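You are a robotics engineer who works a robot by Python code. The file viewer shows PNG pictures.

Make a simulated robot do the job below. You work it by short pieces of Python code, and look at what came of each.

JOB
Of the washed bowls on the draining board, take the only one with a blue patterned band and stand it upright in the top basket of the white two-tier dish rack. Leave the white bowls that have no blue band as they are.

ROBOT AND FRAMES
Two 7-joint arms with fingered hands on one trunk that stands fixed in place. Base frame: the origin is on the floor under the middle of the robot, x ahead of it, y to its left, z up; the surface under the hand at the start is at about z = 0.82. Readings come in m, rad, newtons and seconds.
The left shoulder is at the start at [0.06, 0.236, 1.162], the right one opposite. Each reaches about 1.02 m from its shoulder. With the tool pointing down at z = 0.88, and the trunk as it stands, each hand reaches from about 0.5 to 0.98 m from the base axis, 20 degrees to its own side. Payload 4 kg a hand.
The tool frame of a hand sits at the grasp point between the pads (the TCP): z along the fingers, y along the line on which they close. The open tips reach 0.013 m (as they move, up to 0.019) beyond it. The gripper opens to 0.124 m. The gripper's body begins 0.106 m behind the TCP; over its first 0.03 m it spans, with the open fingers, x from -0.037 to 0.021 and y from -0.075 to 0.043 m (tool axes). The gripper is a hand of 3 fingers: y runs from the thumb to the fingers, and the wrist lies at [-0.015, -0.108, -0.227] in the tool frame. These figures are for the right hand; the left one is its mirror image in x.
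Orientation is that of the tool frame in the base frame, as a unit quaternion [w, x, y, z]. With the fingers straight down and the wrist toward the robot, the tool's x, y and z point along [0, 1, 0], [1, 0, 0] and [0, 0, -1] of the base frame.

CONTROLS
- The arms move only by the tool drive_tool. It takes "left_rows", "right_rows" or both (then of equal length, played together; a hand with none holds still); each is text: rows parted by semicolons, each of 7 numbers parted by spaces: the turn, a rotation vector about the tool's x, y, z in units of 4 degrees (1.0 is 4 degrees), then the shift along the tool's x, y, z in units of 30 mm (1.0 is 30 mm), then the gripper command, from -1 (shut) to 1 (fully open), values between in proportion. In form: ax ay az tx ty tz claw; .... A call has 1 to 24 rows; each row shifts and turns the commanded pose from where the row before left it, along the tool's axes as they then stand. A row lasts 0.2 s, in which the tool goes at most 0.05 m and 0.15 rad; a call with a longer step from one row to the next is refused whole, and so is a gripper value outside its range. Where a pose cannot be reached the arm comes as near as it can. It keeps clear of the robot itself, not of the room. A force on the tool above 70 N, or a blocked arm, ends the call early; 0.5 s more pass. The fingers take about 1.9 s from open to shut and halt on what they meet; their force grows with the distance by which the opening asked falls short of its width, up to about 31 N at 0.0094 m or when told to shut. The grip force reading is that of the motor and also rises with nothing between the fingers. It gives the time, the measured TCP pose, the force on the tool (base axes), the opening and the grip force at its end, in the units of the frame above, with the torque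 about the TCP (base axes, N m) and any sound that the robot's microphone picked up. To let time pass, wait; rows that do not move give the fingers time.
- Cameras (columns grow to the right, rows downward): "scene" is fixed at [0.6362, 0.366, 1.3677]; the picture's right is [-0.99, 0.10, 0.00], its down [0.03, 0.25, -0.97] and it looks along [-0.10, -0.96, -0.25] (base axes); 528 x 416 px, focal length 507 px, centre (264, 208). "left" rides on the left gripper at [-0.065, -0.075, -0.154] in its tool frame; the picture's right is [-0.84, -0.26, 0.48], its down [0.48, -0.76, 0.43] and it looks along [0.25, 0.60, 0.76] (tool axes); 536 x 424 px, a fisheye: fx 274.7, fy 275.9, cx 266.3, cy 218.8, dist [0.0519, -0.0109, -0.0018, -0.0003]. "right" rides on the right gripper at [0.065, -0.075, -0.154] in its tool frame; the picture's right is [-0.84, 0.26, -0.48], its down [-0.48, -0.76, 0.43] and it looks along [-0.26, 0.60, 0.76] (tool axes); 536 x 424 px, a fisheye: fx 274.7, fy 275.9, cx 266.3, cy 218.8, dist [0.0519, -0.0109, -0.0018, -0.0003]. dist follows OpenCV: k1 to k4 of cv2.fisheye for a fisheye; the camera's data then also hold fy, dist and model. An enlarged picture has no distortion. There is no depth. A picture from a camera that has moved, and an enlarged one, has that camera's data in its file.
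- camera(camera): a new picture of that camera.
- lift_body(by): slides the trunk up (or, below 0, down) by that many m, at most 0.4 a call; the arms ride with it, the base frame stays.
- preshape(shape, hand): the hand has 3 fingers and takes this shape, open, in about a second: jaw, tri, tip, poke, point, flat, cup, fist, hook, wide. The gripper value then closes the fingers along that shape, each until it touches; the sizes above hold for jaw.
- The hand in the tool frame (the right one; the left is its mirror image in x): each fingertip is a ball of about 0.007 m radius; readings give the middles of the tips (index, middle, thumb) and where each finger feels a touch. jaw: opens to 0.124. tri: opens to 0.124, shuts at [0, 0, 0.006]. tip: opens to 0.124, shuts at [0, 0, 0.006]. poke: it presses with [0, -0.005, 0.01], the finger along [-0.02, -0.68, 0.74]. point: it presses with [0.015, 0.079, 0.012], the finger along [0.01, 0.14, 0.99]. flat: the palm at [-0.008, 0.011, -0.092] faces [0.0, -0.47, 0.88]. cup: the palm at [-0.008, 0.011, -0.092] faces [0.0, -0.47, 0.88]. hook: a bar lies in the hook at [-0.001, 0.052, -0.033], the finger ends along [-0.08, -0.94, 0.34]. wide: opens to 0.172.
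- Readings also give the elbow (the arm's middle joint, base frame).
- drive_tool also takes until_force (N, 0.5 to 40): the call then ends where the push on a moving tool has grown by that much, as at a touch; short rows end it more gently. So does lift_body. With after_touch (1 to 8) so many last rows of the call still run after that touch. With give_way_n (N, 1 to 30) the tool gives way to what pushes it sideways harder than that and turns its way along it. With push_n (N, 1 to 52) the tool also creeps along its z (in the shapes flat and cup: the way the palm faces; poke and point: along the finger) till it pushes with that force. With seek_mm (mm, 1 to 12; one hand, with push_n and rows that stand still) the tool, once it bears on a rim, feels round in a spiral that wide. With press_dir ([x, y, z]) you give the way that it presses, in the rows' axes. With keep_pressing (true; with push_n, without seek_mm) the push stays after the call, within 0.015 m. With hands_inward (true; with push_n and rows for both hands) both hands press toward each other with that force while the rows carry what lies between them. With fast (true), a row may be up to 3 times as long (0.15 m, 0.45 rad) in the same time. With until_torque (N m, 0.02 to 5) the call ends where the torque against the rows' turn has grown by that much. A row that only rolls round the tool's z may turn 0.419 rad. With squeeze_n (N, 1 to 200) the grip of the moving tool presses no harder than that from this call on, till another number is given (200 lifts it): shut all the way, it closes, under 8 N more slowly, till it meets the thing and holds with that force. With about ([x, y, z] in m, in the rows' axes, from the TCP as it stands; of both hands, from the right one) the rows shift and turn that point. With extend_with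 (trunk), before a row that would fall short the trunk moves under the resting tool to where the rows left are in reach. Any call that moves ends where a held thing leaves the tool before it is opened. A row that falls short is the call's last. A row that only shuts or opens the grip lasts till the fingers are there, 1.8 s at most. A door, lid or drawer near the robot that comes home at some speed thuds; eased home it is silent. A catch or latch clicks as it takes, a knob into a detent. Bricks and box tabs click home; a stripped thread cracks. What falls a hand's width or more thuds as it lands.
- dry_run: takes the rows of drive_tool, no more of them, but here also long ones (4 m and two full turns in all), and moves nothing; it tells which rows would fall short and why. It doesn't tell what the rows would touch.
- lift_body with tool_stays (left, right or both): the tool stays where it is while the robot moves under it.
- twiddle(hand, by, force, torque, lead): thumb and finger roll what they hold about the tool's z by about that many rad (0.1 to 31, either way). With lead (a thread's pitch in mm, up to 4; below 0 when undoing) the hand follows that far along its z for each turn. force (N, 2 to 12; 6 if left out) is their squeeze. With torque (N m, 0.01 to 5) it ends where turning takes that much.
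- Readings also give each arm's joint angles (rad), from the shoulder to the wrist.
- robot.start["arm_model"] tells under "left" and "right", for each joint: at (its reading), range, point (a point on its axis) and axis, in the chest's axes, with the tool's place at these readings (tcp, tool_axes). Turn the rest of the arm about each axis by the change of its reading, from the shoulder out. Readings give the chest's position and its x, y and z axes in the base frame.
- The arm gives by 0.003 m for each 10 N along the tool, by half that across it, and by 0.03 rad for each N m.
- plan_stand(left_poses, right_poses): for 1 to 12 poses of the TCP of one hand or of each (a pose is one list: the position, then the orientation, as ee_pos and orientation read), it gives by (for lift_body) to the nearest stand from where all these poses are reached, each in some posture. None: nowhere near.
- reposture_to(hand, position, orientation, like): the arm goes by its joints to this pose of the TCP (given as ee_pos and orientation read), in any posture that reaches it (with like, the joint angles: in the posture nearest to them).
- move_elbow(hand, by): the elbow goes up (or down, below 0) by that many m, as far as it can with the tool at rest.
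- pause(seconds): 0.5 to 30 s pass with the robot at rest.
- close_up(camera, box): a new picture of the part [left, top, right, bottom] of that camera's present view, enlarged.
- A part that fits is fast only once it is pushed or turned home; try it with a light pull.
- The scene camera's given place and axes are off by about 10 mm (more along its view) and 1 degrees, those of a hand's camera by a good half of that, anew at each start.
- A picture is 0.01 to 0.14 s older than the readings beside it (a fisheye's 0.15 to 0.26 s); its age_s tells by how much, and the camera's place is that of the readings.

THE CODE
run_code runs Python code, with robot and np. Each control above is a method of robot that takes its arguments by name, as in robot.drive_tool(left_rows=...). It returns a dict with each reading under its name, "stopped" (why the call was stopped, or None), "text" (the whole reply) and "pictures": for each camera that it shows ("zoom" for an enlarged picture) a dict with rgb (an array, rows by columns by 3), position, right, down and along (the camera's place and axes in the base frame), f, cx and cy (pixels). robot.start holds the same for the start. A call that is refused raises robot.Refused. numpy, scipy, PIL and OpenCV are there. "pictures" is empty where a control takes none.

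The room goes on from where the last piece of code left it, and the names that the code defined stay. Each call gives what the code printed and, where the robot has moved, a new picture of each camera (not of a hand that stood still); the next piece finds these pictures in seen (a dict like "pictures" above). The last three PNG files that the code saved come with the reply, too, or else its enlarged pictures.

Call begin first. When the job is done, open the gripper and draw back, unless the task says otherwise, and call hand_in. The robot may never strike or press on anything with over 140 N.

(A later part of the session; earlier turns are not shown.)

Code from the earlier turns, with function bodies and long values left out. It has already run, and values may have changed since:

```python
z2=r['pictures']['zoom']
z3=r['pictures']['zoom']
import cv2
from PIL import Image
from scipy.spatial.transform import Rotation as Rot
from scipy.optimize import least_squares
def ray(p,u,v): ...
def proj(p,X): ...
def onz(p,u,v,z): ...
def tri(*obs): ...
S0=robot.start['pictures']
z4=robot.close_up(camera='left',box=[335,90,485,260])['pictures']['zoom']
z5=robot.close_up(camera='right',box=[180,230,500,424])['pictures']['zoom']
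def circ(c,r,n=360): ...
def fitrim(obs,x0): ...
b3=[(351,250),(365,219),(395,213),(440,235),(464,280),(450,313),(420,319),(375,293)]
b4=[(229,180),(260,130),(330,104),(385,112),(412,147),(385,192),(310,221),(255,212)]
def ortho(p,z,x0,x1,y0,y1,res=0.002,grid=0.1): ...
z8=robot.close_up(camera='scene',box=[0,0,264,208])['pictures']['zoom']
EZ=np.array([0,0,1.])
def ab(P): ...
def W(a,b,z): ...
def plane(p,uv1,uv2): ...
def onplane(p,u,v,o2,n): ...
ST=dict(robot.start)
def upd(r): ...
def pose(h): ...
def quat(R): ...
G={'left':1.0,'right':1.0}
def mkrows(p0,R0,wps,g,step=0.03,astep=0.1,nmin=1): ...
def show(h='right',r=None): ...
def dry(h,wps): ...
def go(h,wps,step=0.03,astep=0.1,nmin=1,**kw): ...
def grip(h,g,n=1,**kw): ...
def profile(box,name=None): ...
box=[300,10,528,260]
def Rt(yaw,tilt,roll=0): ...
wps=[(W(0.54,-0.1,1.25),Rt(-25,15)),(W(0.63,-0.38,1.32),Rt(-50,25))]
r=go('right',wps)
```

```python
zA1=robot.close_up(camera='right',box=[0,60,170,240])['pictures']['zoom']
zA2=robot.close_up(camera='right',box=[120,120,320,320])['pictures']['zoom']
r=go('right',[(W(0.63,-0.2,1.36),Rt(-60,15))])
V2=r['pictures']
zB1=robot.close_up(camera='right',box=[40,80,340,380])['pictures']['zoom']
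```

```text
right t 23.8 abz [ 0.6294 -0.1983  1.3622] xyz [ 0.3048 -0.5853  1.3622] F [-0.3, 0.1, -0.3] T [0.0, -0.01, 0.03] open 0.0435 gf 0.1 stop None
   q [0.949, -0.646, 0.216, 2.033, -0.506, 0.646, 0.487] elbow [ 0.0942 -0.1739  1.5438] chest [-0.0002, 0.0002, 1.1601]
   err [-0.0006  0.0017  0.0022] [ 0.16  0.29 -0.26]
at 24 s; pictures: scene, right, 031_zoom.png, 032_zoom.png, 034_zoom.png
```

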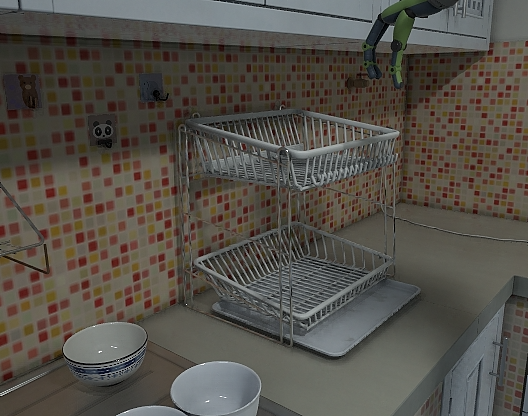

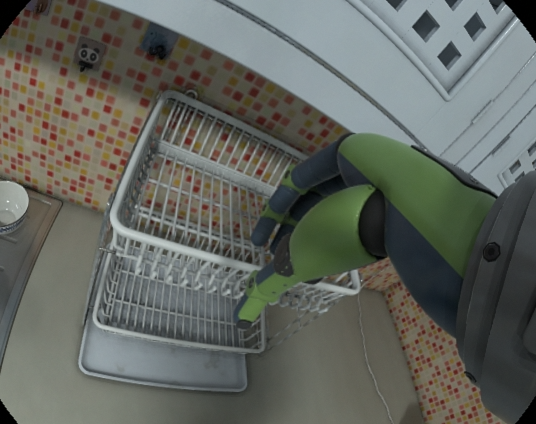

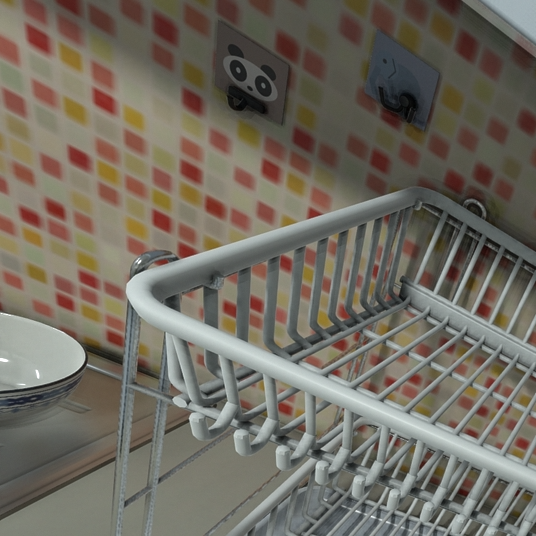

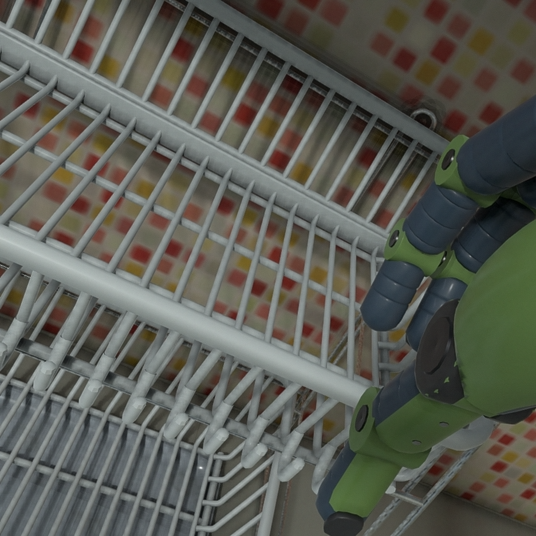

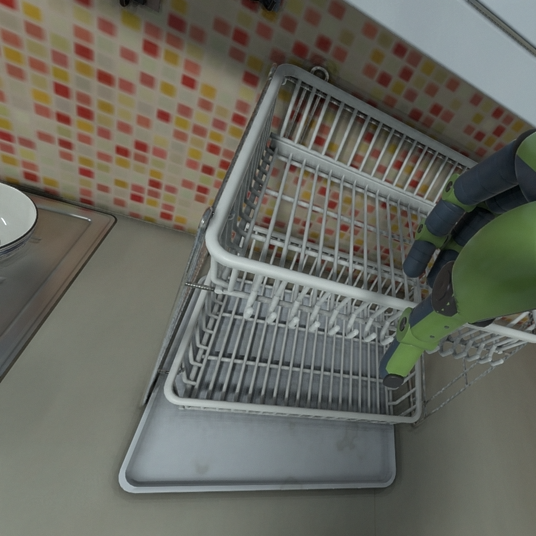

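```python
zB2=robot.close_up(camera='right',box=[90,80,280,280])['pictures']['zoom']
zS=robot.close_up(camera='scene',box=[175,105,315,200])['pictures']['zoom']
def big(p,name,s=2,gain=1.2,marks=None):
    im=cv2.resize(np.clip(p['rgb']*gain,0,255).astype(np.uint8),None,fx=s,fy=s,interpolation=cv2.INTER_CUBIC)
    for u in range(0,p['rgb'].shape[1],50):
        cv2.putText(im,str(u),(u*s,10),0,0.4,(255,255,0),1)
        for v in range(0,p['rgb'].shape[0],50):cv2.circle(im,(u*s,v*s),2,(0,255,0),-1)
    for v in range(0,p['rgb'].shape[0],50):cv2.putText(im,str(v),(0,v*s+4),0,0.4,(255,255,0),1)
    if marks is not None:
        for uv in proj(p,marks):
            if np.all(np.abs(uv)<5000):cv2.circle(im,(int(round(uv[0]*s)),int(round(uv[1]*s))),1,(255,0,255),-1)
    Image.fromarray(im).save(name)
big(zA1,'a.png');big(zB2,'b.png');big(zS,'c.png',gain=1.7)
```

```text
at 24 s; pictures: a.png, b.png, c.png
```

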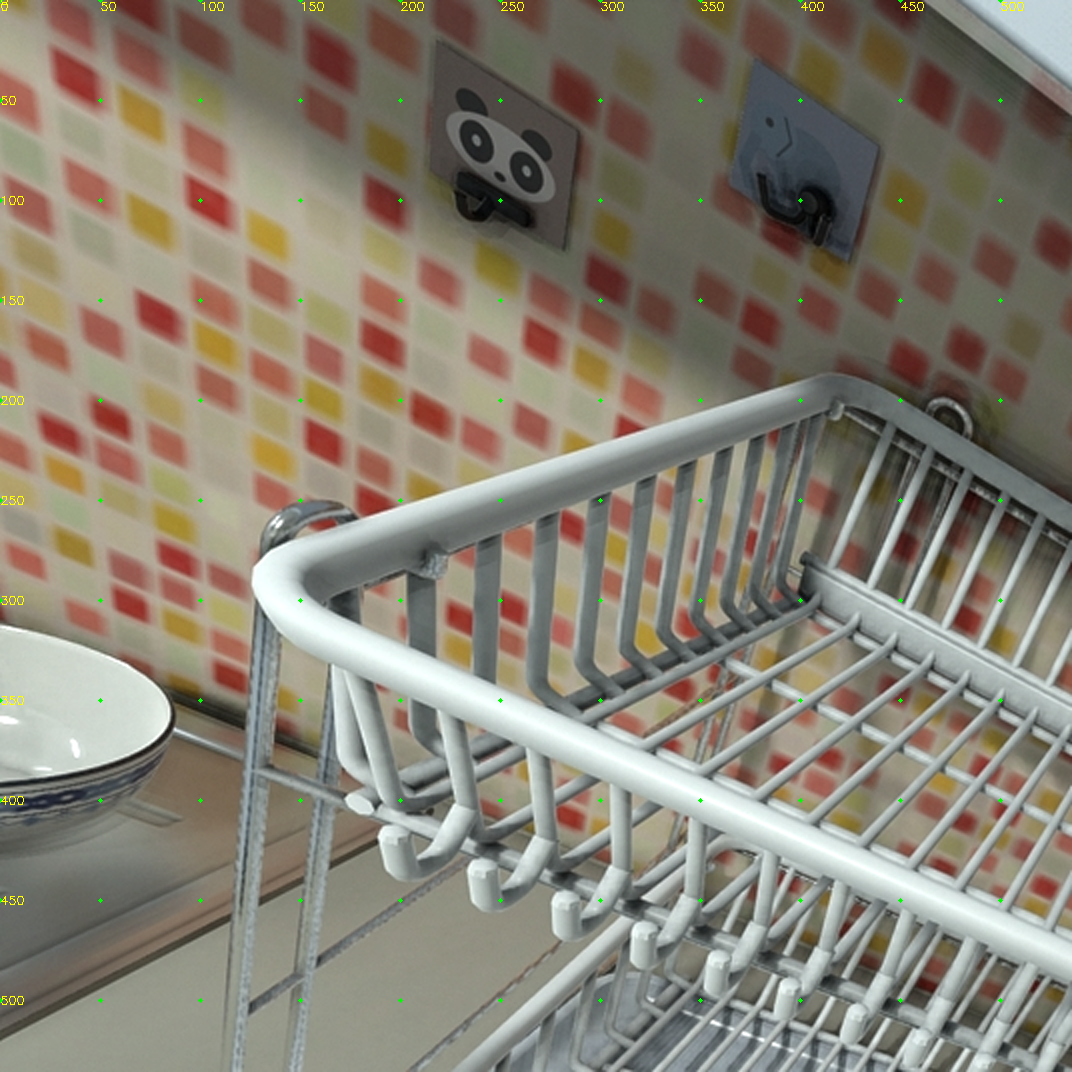

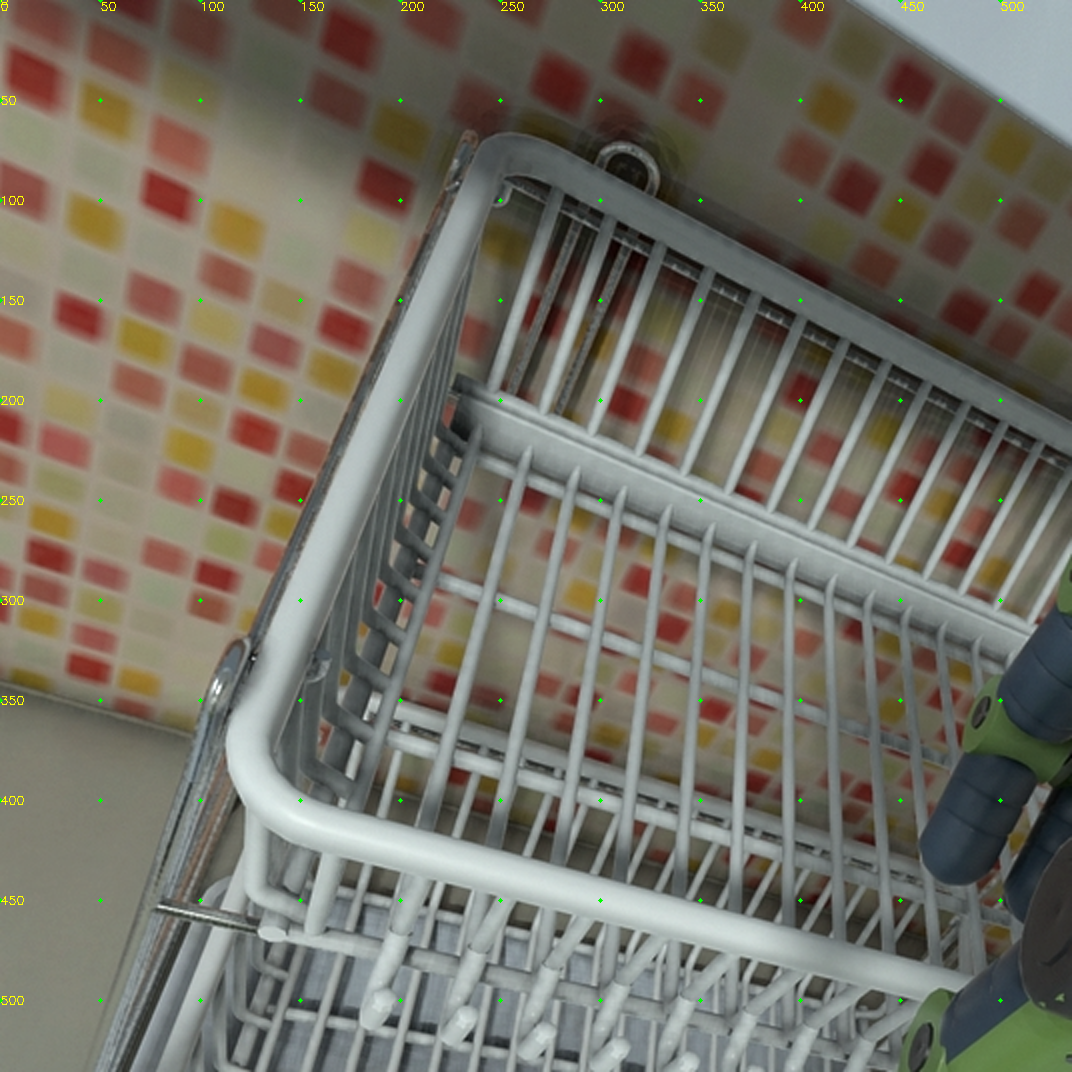

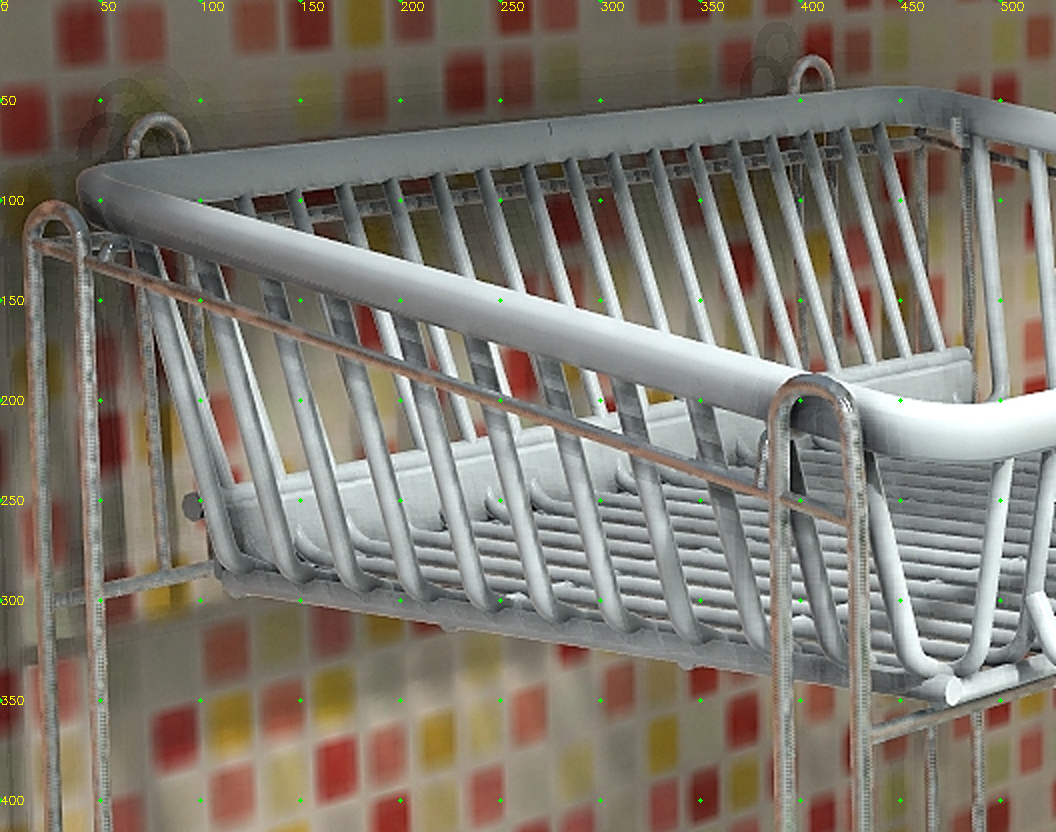

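```python
pts={
'floor bar front end':[(zA1,179,401),(zB2,136,466),(zS,476,344)],
'plate top left':[(zA1,403,279),(zB2,230,190),(zS,96,253)],
'hook loop top':[(zA1,474,199),(zB2,314,72),(zS,79,59)],
'front post top':[(zA1,156,252),(zB2,114,328),(zS,407,190)],
'peg front':[(zA1,216,282),(zB2,159,332),(zS,381,235)],
'cross wire left':[(zA1,361,331),(zB2,220,289),(zS,225,312)],
'wire2 back':[(zA1,428,311),(zB2,264,227)],
'wire6 back':[(zA1,500,347),(zB2,355,265)],
'hook1':[(zA1,197,418),(zB2,191,500)],
'hook5':[(zA1,359,480),(zB2,343,531)],
'post bar':[(zA1,129,386),(zB2,79,453),(zS,437,368)],
}
for k,o in pts.items():
    X,e=tri(*o);X2,e2=tri(*o[:2]);print(k,ab(X),e,'| hand only',ab(X2),e2)
```

```text
floor bar front end [ 0.7597 -0.1078  1.1498] [0.0017, 0.0013, 0.002] | hand only [ 0.7619 -0.1068  1.1485] [0.0009, 0.0009]
plate top left [ 1.0378 -0.1017  1.1682] [0.0011, 0.0014, 0.0004] | hand only [ 1.0355 -0.1022  1.1693] [0.0012, 0.0012]
hook loop top [ 1.0781 -0.131   1.2812] [0.0015, 0.0026, 0.0013] | hand only [ 1.0787 -0.131   1.2803] [0.002, 0.002]
front post top [ 0.7822 -0.0776  1.2318] [0.0014, 0.0015, 0.0004] | hand only [ 0.7843 -0.0766  1.2301] [0.0012, 0.0012]
peg front [ 0.8099 -0.0912  1.2082] [0.0049, 0.0031, 0.0042] | hand only [ 0.8009 -0.0948  1.2185] [0.0003, 0.0003]
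cross wire left [ 0.9434 -0.117   1.1405] [0.0016, 0.0031, 0.0019] | hand only [ 0.9339 -0.1194  1.1468] [0.0004, 0.0004]
wire2 back [ 1.0304 -0.1376  1.1505] [0.0009, 0.0009] | hand only [ 1.0304 -0.1376  1.1505] [0.0009, 0.0009]
wire6 back [ 1.0278 -0.2241  1.1533] [0.002, 0.002] | hand only [ 1.0278 -0.2241  1.1533] [0.002, 0.002]
hook1 [ 0.7335 -0.1375  1.1714] [0.0009, 0.0009] | hand only [ 0.7335 -0.1375  1.1714] [0.0009, 0.0009]
hook5 [ 0.734  -0.225   1.1707] [0.0011, 0.0011] | hand only [ 0.734  -0.225   1.1707] [0.0011, 0.0011]
post bar [ 0.7644 -0.0786  1.1417] [0.0013, 0.0017, 0.0024] | hand only [ 0.767  -0.0772  1.1401] [0.0003, 0.0003]
at 24 s; pictures: none, as the robot has not moved
```

```python
X,e=tri((S0['scene'],47,273),(z4,124,78),(z3,376,38));print('wall rack bracket',ab(X),e)
Rg=Rt(-27,35)
wps=[(W(0.60,0.08,1.27),Rt(-35,30)),(W(0.76,0.12,1.08),Rg)]
dry('right',wps+[(W(0.89,0.21,0.87),Rg)])
r=go('right',wps)
V3=r['pictures']
```

```text
wall rack bracket [0.875  0.3649 1.0852] [0.0048, 0.0073, 0.0048]
12 right hand would fall short: row 11, 12 (row 11: joint 1, 5 at its end (1 is at the shoulder); short by 0.066 m and 0.0 rad; another posture of the arm reaches the last pose; with extend_with the robot looks for a place from which the rows are in reach)
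right fingertips at the last pose, as now bent (base frame): [[0.809, -0.483, 0.883], [0.802, -0.498, 0.883], [0.764, -0.469, 0.848]]
right t 30.1 abz [0.7618 0.125  1.0783] xyz [ 0.6271 -0.4503  1.0783] F [0.8, 0.0, -0.7] T [0.01, -0.01, 0.02] open 0.0435 gf 0.0 stop None
   q [0.857, 0.33, 0.641, 2.293, -2.744, 0.942, 2.429] elbow [ 0.4506 -0.1953  1.4701] chest [0.0011, -0.0003, 1.1611]
   err [ 0.0018  0.005  -0.0017] [-0.06  0.01 -0.08]
at 30 s; pictures: scene, right
```

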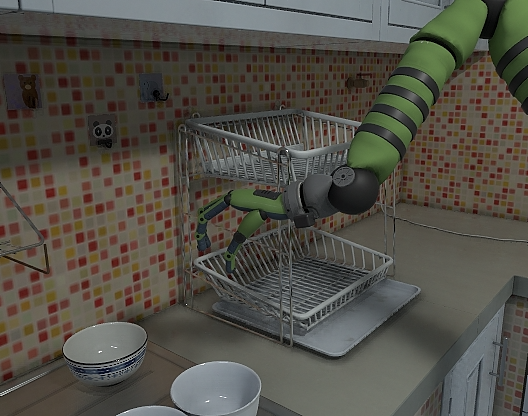

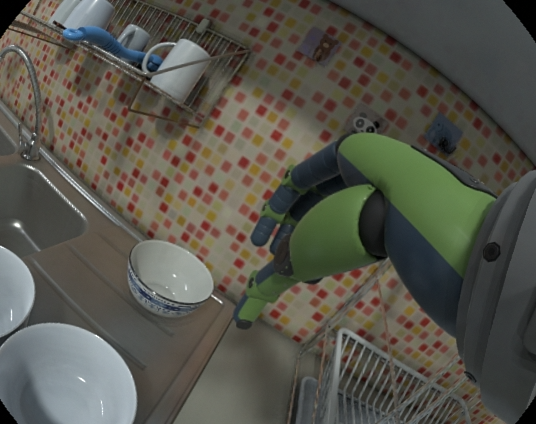

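```python
zC=robot.close_up(camera='right',box=[115,225,225,335])['pictures']['zoom']
zD=robot.close_up(camera='scene',box=[55,310,160,395])['pictures']['zoom']
big(zC,'a.png');big(zD,'b.png',gain=1.6)
print(robot.plan_stand(right_poses=[list(W(0.89,0.21,0.87))+quat(Rg),list(W(0.76,0.12,1.08))+quat(Rg)])['text'])
```

```text
by: 0.0
at 30 s; pictures: scene, a.png, b.png
```

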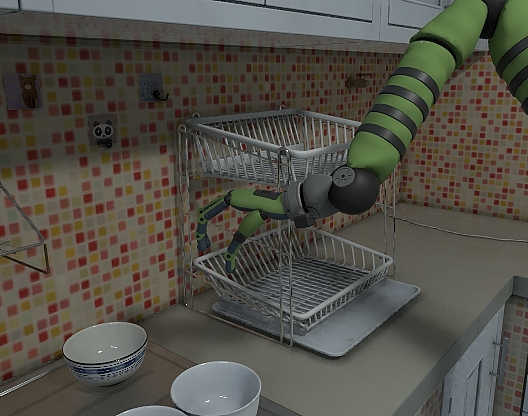

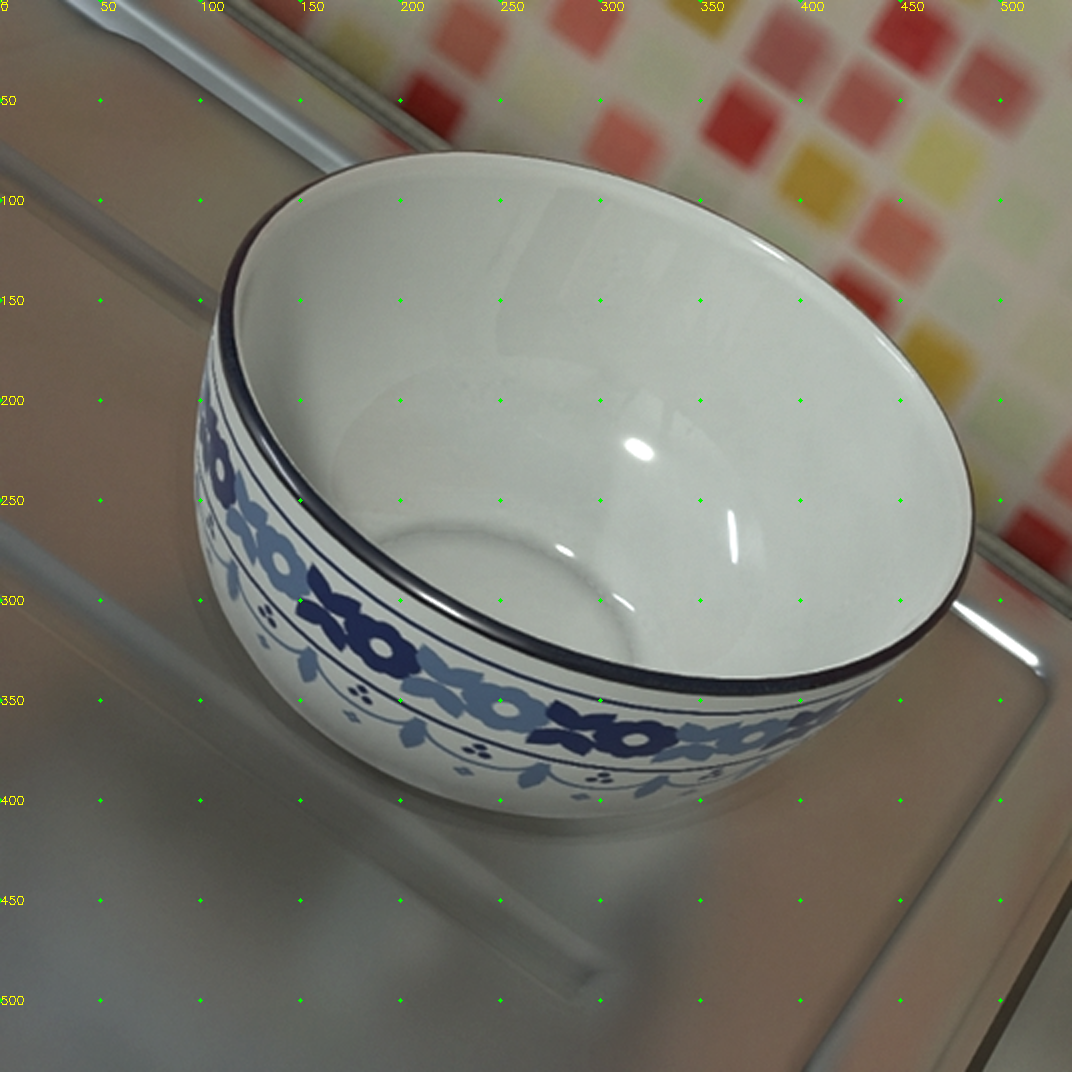

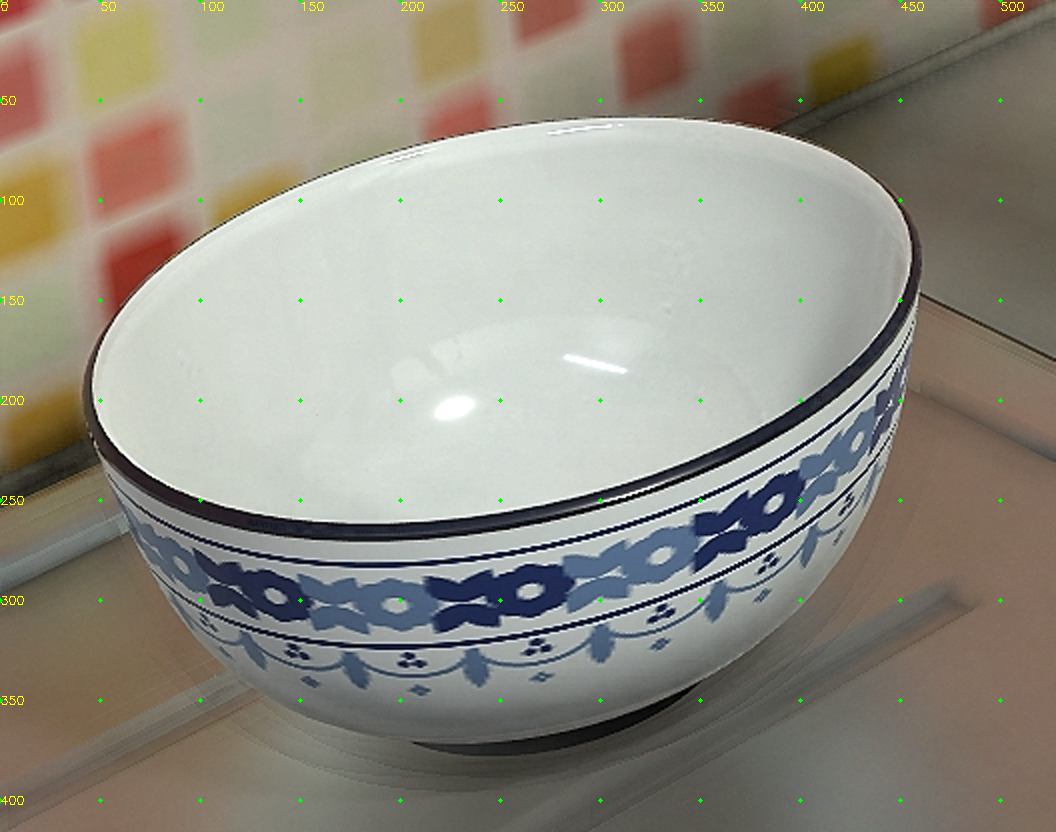

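```python
bC=[(109,160),(117,125),(150,93),(225,75),(300,84),(400,131),(460,190),(487,260),(476,303),(440,332),(375,345),(300,334),(225,305),(150,248),(120,205)]
bD=[(42,195),(55,160),(100,119),(200,75),(310,58),(400,69),(448,95),(461,130),(448,170),(400,209),(300,252),(190,268),(100,253),(55,227)]
for obs in ([(zC,bC),(zD,bD)],[(zC,bC),(z3,b3)],[(zC,bC),(z3,b3),(zD,bD),(z4,b4)],[(zC,bC),(zA1,[(0,313),(40,317),(75,335),(88,356),(75,378),(40,389),(0,392)])]):
    x,e=fitrim(obs,[0.83,-0.51,0.89,0.075]);print(ab(x[:3]),round(x[3],4),np.abs(e).max(),np.sqrt((e**2).mean()))
for z in (0.885,0.89,0.895):
  for p,b in ((zC,bC),(zD,bD)):
    P=np.array([onz(p,*uv,z) for uv in b])
    s=least_squares(lambda x:np.hypot(*(P[:,:2]-x[:2]).T)-x[2],[0.83,-0.51,0.07]);print(z,ab(np.r_[s.x[:2],z]),round(s.x[2],4),np.abs(s.fun).max().round(4))
# profile from the silhouette
P=np.array([onz(zD,*uv,0.89) for uv in bD]);s=least_squares(lambda x:np.hypot(*(P[:,:2]-x[:2]).T)-x[2],[0.83,-0.51,0.07]);cD=s.x
sil=[(50,232),(62,260),(80,292),(100,317),(125,340),(160,360),(200,370),(240,372),(300,363),(350,340),(400,300),(430,260),(447,220),(457,170)]
for dz in (0.005,0.01,0.015,0.02,0.025,0.03,0.04,0.05,0.055):
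    print(dz,round(min(np.hypot(*(onz(zD,*uv,0.89-dz)[:2]-cD[:2])) for uv in sil),4))
for z in (0.815,0.82,0.825):print('foot',z,[round(np.hypot(*(onz(zD,*uv,z)[:2]-cD[:2])),4) for uv in [(210,372),(250,377),(300,369),(345,346)]])
```

```text
[0.9629 0.2345 0.8892] 0.076 0.0096 0.005990653640003131
[0.9383 0.2258 0.9122] 0.0702 0.0069 0.002778097566133436
[0.9587 0.2322 0.8902] 0.0756 0.0157 0.0070064573390868825
[0.9719 0.236  0.8879] 0.0762 0.0073 0.0021294472180698573
0.885 [0.9768 0.2378 0.885 ] 0.0773 0.0013
0.885 [0.9609 0.2296 0.885 ] 0.0772 0.0018
0.89 [0.97  0.236 0.89 ] 0.0759 0.0013
0.89 [0.9529 0.2345 0.89  ] 0.0764 0.0017
0.895 [0.9632 0.2342 0.895 ] 0.0745 0.0013
0.895 [0.9449 0.2395 0.895 ] 0.0756 0.0017
0.005 0.076
0.01 0.0739
0.015 0.0729
0.02 0.073
0.025 0.0715
0.03 0.0693
0.04 0.0653
0.05 0.0588
0.055 0.0545
foot 0.815 [np.float64(0.032), np.float64(0.0313), np.float64(0.0317), np.float64(0.0329)]
foot 0.82 [np.float64(0.0377), np.float64(0.0388), np.float64(0.0393), np.float64(0.0382)]
foot 0.825 [np.float64(0.044), np.float64(0.0464), np.float64(0.047), np.float64(0.0444)]
at 30 s; pictures: none, as the robot has not moved
```

```python
r=upd(robot.lift_body(by=-0.25,tool_stays='right'));show();show('left')
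dry('right',[(W(0.84,0.19,0.97),Rg),(W(0.90,0.215,0.87),Rg)])
```

```text
right t 34.3 abz [0.7616 0.1251 1.0794] xyz [ 0.627  -0.4501  1.0794] F [0.2, 0.5, 0.7] T [0.02, -0.02, 0.01] open 0.0435 gf 0.1 stop None
   q [0.853, -0.134, 0.723, 1.995, -1.885, 0.408, 1.754] elbow [ 0.2842 -0.1976  1.3017] chest [0.0003, -0.0005, 0.9132]
left t 34.3 abz [0.1476 0.3917 1.1214] xyz [0.3813 0.1726 1.1214] F [-0.4, 0.1, 1.1] T [0.01, 0.0, 0.0] open 0.1236 gf 0.0 stop None
   q [-0.927, -0.314, -0.136, 1.979, -0.752, 1.272, 0.829] elbow [-0.3006  0.3137  1.253 ] chest [0.0003, -0.0005, 0.9132]
4 every row is in reach
right fingertips at the last pose, as now bent (base frame): [[0.816, -0.489, 0.881], [0.808, -0.504, 0.881], [0.77, -0.474, 0.846]]
at 34 s; pictures: scene, left
```

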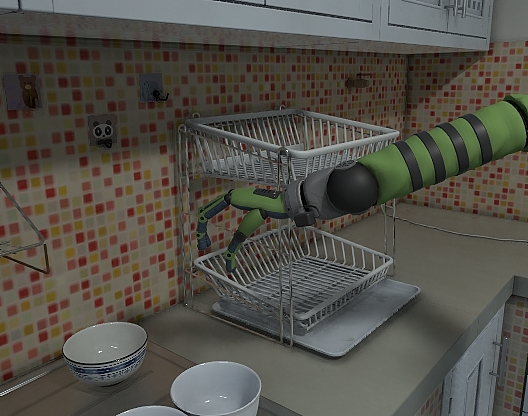

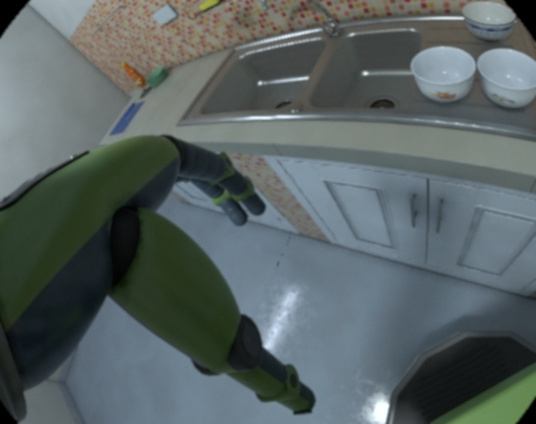

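```python
r=go('right',[(W(0.85,0.195,0.97),Rg)],step=0.02)
V4=r['pictures']
uv=proj(V4['right'],circ(W(0.965,0.235,0.89),0.09));print(uv.min(0),uv.max(0))
c=(uv.min(0)+uv.max(0))/2;h=(uv.max(0)-uv.min(0)).max()/2+25
zE=robot.close_up(camera='right',box=[int(c[0]-h),int(c[1]-h),int(c[0]+h),int(min(424,c[1]+h))])['pictures']['zoom']
def tipsW():
    p,R=pose('right');return p+R.apply(ST['right_fingertips'])
big(zE,'a.png',marks=np.r_[circ(W(0.97,0.236,0.89),0.076,90),tipsW()])
zF=robot.close_up(camera='scene',box=[50,220,260,400])['pictures']['zoom']
big(zF,'b.png',gain=1.6,marks=np.r_[circ(W(0.97,0.236,0.89),0.076,90),tipsW()])
tE=tipsW()
```

```text
right t 36.5 abz [0.8511 0.1957 0.9681] xyz [ 0.7402 -0.4634  0.9681] F [0.4, -0.7, 0.7] T [0.0, 0.0, 0.0] open 0.0435 gf 0.1 stop None
   q [0.749, 0.337, 0.731, 1.836, -2.26, 0.689, 1.901] elbow [ 0.4501 -0.1803  1.2262] chest [0.0006, -0.0007, 0.9132]
   err [ 0.0011  0.0007 -0.0019] [ 0.12 -0.04 -0.03]
Traceback (most recent call last):
  File "code18", line 4, in <module>
    uv=proj(V4['right'],circ(W(0.965,0.235,0.89),0.09));print(uv.min(0),uv.max(0))
            ~~^^^^^^^^^
KeyError: 'right'
at 36 s; pictures: scene, right
```

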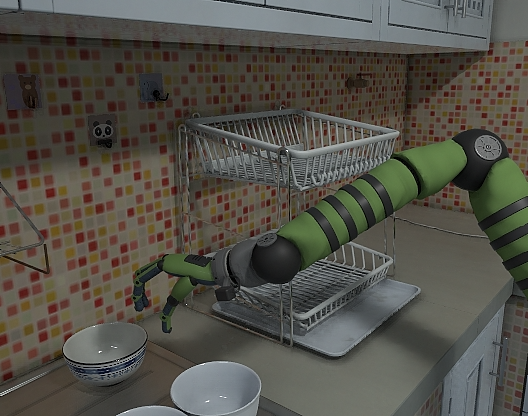

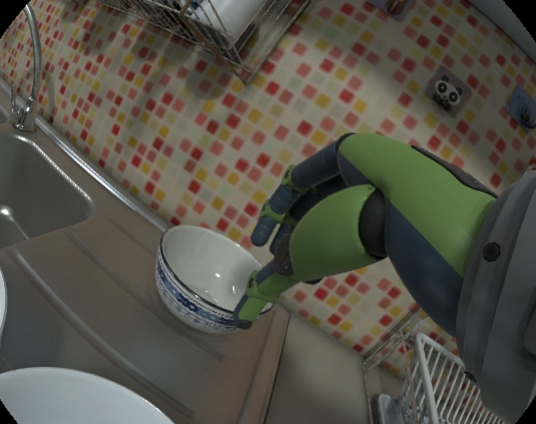

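```python
V4=seen
zE=robot.close_up(camera='right',box=[145,195,305,355])['pictures']['zoom']
def tipsW():
    p,R=pose('right');return p+R.apply(ST['right_fingertips'])
big(zE,'a.png',marks=np.r_[circ(W(0.97,0.236,0.89),0.076,90),tipsW()])
zF=robot.close_up(camera='scene',box=[50,250,230,400])['pictures']['zoom']
big(zF,'b.png',gain=1.6,marks=np.r_[circ(W(0.97,0.236,0.89),0.076,90),tipsW()])
tE=tipsW();print(proj(zE,tE),proj(zF,tE))
```

```text
[[397.2106456  139.82802249]
 [456.04652543 171.43056317]
 [349.01481626 395.49490959]] [[263.64523288 150.13908614]
 [279.15429139 139.0508326 ]
 [337.6668745  208.30661   ]]
at 36 s; pictures: a.png, b.png
```

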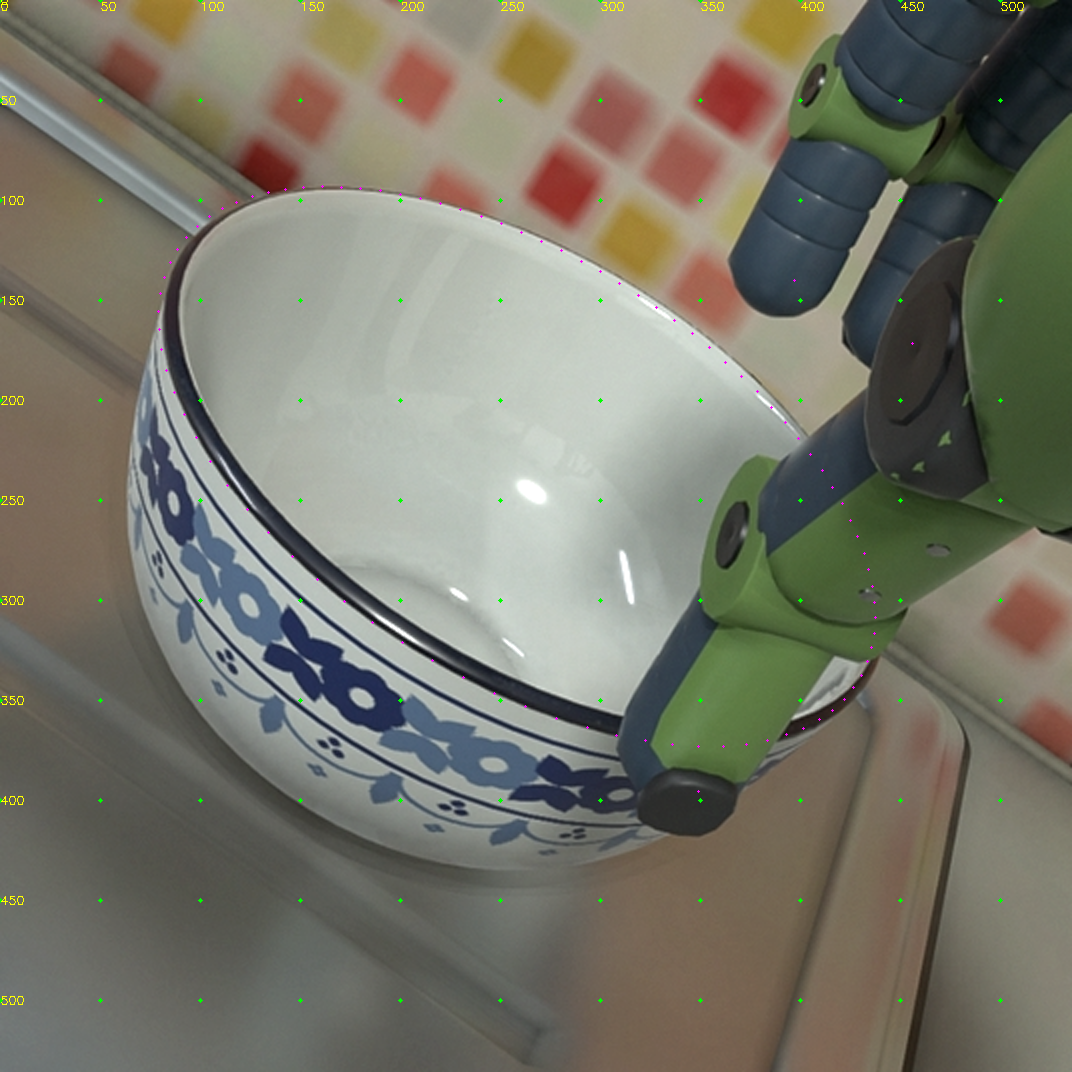

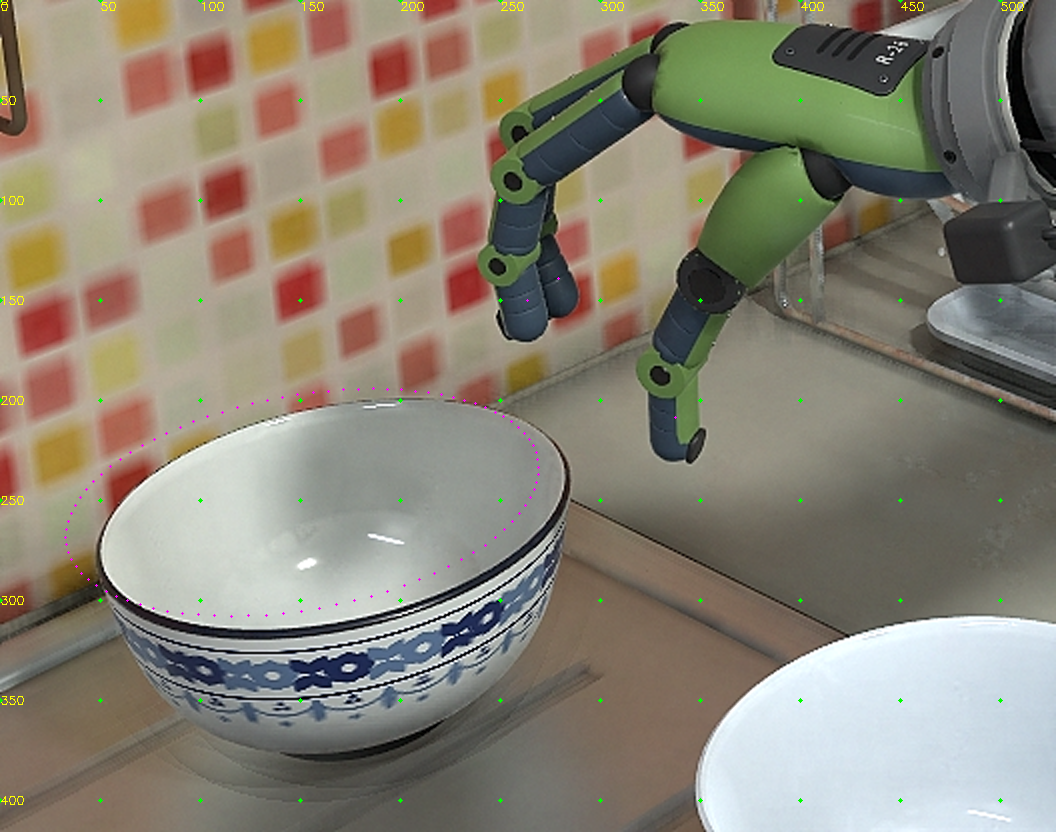

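```python
def corr(p,d):
    A=np.c_[p['right'],p['down'],p['along']];q=dict(p)
    q['position']=np.array(p['position'])+A@d[:3]
    B=A@Rot.from_rotvec(d[3:]).as_matrix();q['right'],q['down'],q['along']=B.T
    return q
def kind(p):return 's' if np.linalg.norm(np.array(p['position'])-[0.6362,0.366,1.3677])<1e-3 else 'r'
bE=[(81,160),(88,128),(110,107),(165,93),(250,110),(325,147),(400,215),(439,330),(420,354),(398,367),(305,367),(250,346),(200,314),(150,276),(100,220)]
bF=[(49,280),(65,250),(100,227),(150,206),(200,199),(250,204),(277,220),(285,240),(275,265),(250,283),(200,305),(125,317),(75,312),(55,298)]
rims=[(zC,bC),(zE,bE),(z3,b3),(zD,bD),(zF,bF),(zA1,[(0,313),(40,317),(75,335),(88,356),(75,378),(40,389),(0,392)])]
tips=[(zE,tE[0],(392,134)),(zE,tE[2],(341,392)),(zF,tE[0],(262,158)),(zF,tE[1],(278,147)),(zF,tE[2],(336,219))]
feat=[pts[k] for k in ['floor bar front end','plate top left','hook loop top','front post top','wire2 back','wire6 back','hook1','hook5','post bar']]
feat+=[[(z2,436,301),(z5,109,381)],[(zF,6,66),(z3,376,38)],[(zA1,250,88),(z8,205,272)]]
X0=np.concatenate([tri(*o)[0] for o in feat])
def res(x):
    D={'r':x[:6],'s':x[6:12]};c=x[12:15];r=x[15];out=[]
    out+=list(x[:3]/0.005)+list(x[3:6]/0.008)+list(x[6:9]/0.01)+list(x[9:12]/0.015)
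    for p,b in rims:
        q=corr(p,D[kind(p)]);uv=proj(q,circ(c,r,720));dist=np.linalg.norm(c-q['position'])
        for w in b:
            dd=np.linalg.norm(uv-w,axis=1);i=dd.argmin();t=uv[(i+1)%720]-uv[i-1];t/=np.linalg.norm(t)
            e=(w[0]-uv[i,0])*t[1]-(w[1]-uv[i,1])*t[0];out.append(e/p['f']*dist/0.002)
    for p,X,w in tips:
        q=corr(p,D[kind(p)]);out+=list((proj(q,X)[0]-w)/p['f']*np.linalg.norm(X-q['position'])/0.001)
    for j,o in enumerate(feat):
        X=x[16+3*j:19+3*j]
        for p,u,v in o:
            q=corr(p,D[kind(p)]);out+=list((proj(q,X)[0]-[u,v])/p['f']*np.linalg.norm(X-q['position'])/0.002)
    return np.array(out)
s=least_squares(res,np.r_[np.zeros(12),W(0.965,0.235,0.89),0.076,X0],loss='soft_l1',x_scale=0.01)
x=s.x;DC={'r':x[:6],'s':x[6:12]}
print(np.round(x[:12],4),'bowl',ab(x[12:15]),x[15],'rms',np.sqrt((s.fun**2).mean()),np.abs(s.fun).max())
print(ab(x[16:].reshape(-1,3)))
def C(p):return corr(p,DC[kind(p)])
BC=x[12:15].copy();BR=x[15]
big(C(zE),'a.png',marks=np.r_[circ(BC,BR,90),tE]);big(C(zF),'b.png',gain=1.6,marks=np.r_[circ(BC,BR,90),tE])
```

```text
[ 0.001   0.0002 -0.014  -0.0007  0.0045 -0.0021  0.0069  0.0002  0.0108
  0.0023 -0.0073  0.0101] bowl [0.9556 0.2321 0.8963] 0.07567461514327165 rms 0.7850946614665689 5.4002357271731585
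[[ 0.7549 -0.1027  1.1514]
 [ 1.0332 -0.0984  1.1723]
 [ 1.0733 -0.1279  1.2859]
 [ 0.7774 -0.0721  1.234 ]
 [ 1.026  -0.1348  1.1543]
 [ 1.0236 -0.2223  1.1573]
 [ 0.7254 -0.134   1.1753]
 [ 0.7257 -0.2226  1.1752]
 [ 0.759  -0.0733  1.1436]
 [ 0.6501 -0.4801  0.8343]
 [ 0.8698  0.3673  1.0935]
 [ 1.0985  0.1074  1.2526]]
at 36 s; pictures: a.png, b.png
```

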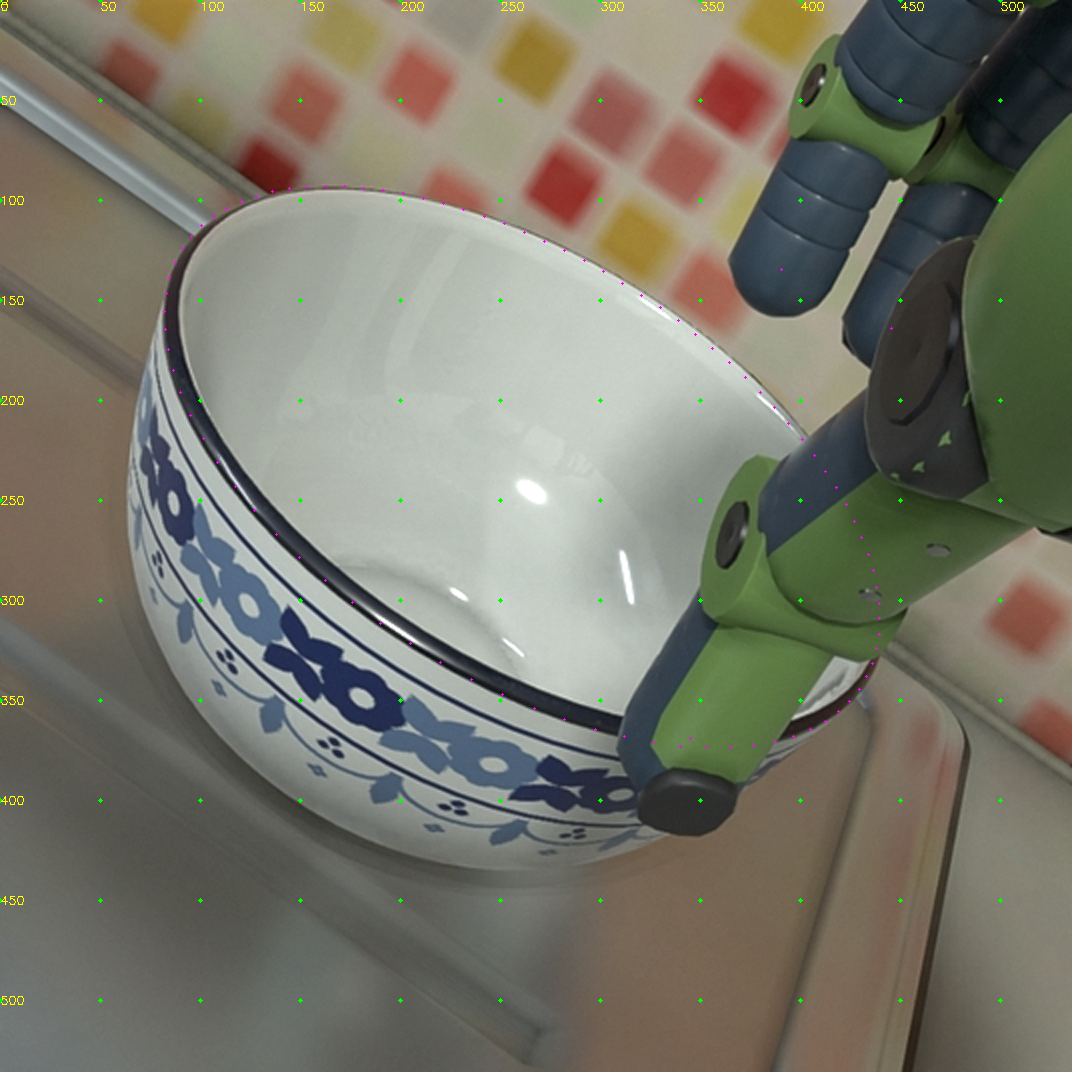

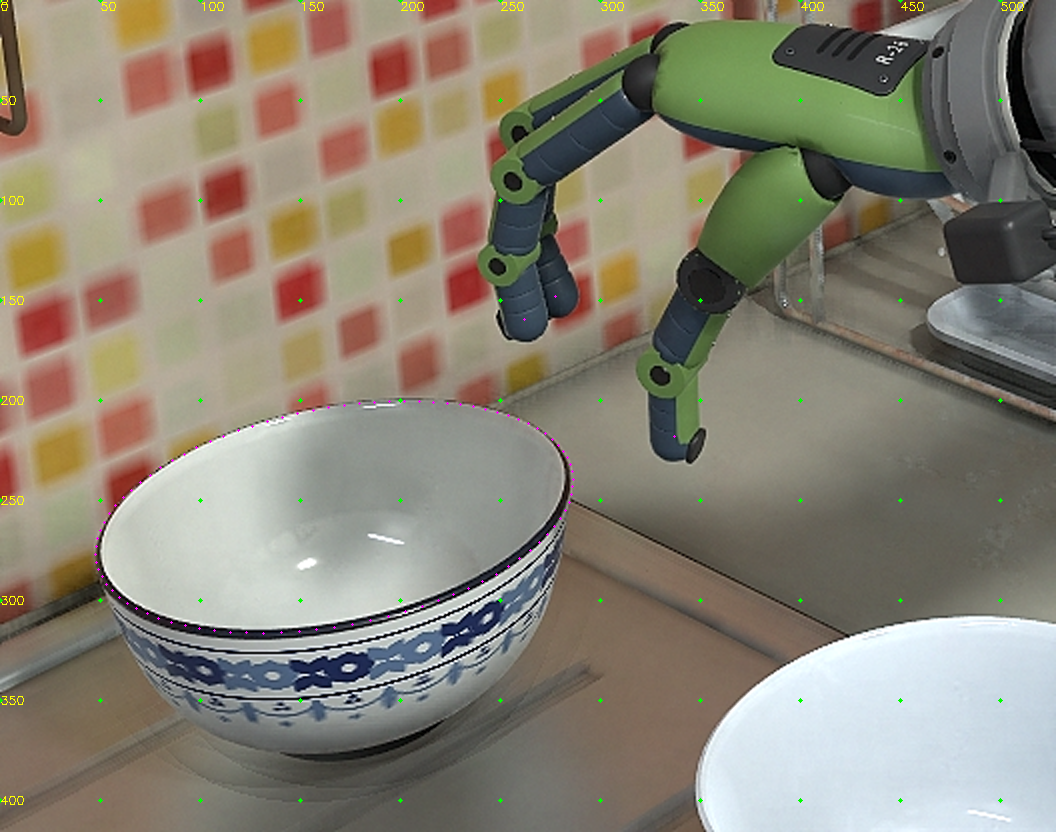

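```python
fw=np.array([np.cos(np.radians(-27)),np.sin(np.radians(-27)),0])
PG=BC-fw*0.0725;PG[2]=0.877
print(ab(PG))
r=go('right',[(PG+[0,0,0.06],Rg)],step=0.015)
r=go('right',[(PG,Rg)],step=0.01,until_force=4)
print(r['text'])
def views(boxS,boxR=(145,150,355,360),marks=None):
    a=robot.close_up(camera='right',box=list(boxR))['pictures']['zoom'];b=robot.close_up(camera='scene',box=list(boxS))['pictures']['zoom']
    m=tipsW() if marks is None else np.r_[marks,tipsW()]
    big(C(a),'a.png',marks=m);big(C(b),'b.png',gain=1.6,marks=m);return a,b
zG,zH=views([50,270,220,400],marks=circ(BC,BR,90))
```

```text
[0.8866 0.2097 0.877 ]
right t 37.7 abz [0.8857 0.2077 0.9346] xyz [ 0.7731 -0.4794  0.9346] F [0.4, 0.8, 0.6] T [0.02, 0.01, -0.02] open 0.0435 gf 0.1 stop None
   q [0.73, 0.463, 0.707, 1.745, -2.335, 0.703, 1.899] elbow [ 0.4899 -0.1662  1.1949] chest [0.0008, -0.0008, 0.9132]
   err [-0.001  -0.002  -0.0024] [ 0.12 -0.04 -0.03]
STOPPED stopped in row 6 (right hand): the force on the tool changed by as much as was asked; the commanded pose now lies on the row's line, as far along as the tool got
right t 40.6 abz [0.885  0.2102 0.8908] xyz [ 0.7744 -0.4772  0.8908] F [-0.4, 0.6, 0.8] T [-0.01, -0.03, 0.01] open 0.0436 gf 0.0 stop stopped in row 6 (right hand): the force on the tool changed by as much as was asked; the commanded pose now lies on the row's line, as far along as the tool got
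   q [0.757, 0.534, 0.721, 1.778, -2.44, 0.757, 1.967] elbow [ 0.5089 -0.1634  1.1711] chest [0.0017, -0.0, 0.9114]
   err [-0.0016  0.0005  0.0138] [-0.44  0.15  0.07]
time: 40.6
left_ee_pos: [0.3833, 0.1723, 1.1219]
left_orientation: [-0.001, 0.707, 0.707, -0.001]
left_ft_force: [-0.2, 0.5, -0.1]
left_ft_torque: [0.0, 0.01, 0.04]
left_opening: 0.1236
left_gripper_force: 0.1
left_shape: jaw
left_fingertips: [[-0.0079, 0.0693, 0.0048], [0.0092, 0.0686, 0.0051], [-0.0006, -0.0692, 0.0019]]
left_joint angles: [-0.927, -0.314, -0.136, 1.977, -0.752, 1.274, 0.827]
left_elbow: [0.0125, 0.4375, 1.2511]
right_ee_pos: [0.7744, -0.4772, 0.8908]
right_orientation: [0.254, 0.814, 0.499, 0.154]
right_ft_force: [-0.4, 0.6, 0.8]
right_ft_torque: [-0.01, -0.03, 0.01]
right_opening: 0.0436
right_gripper_force: 0.0
right_shape: jaw
right_fingertips: [[0.0083, 0.0291, 0.005], [-0.0089, 0.0292, 0.0049], [0.0002, -0.0297, 0.007]]
right_touch: [[0.0057, 0.0289, 0.0125], -, -]
right_joint angles: [0.757, 0.534, 0.721, 1.778, -2.44, 0.757, 1.967]
right_elbow: [0.2443, -0.4754, 1.1711]
right joints allow a turn about the tool's z of: [2.094, -6.109]
trunk travel left (down, up): [-0.275, 0.315]
chest position: [0.0017, -0.0, 0.9114]
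chest axes: [[1.0, 0.0001, -0.0012], [-0.0001, 1.0, 0.0003], [0.0012, -0.0003, 1.0]]
stopped in row 6 (right hand): the force on the tool changed by as much as was asked; the commanded pose now lies on the row's line, as far along as the tool got
at 41 s; pictures: scene, right, a.png, b.png
```

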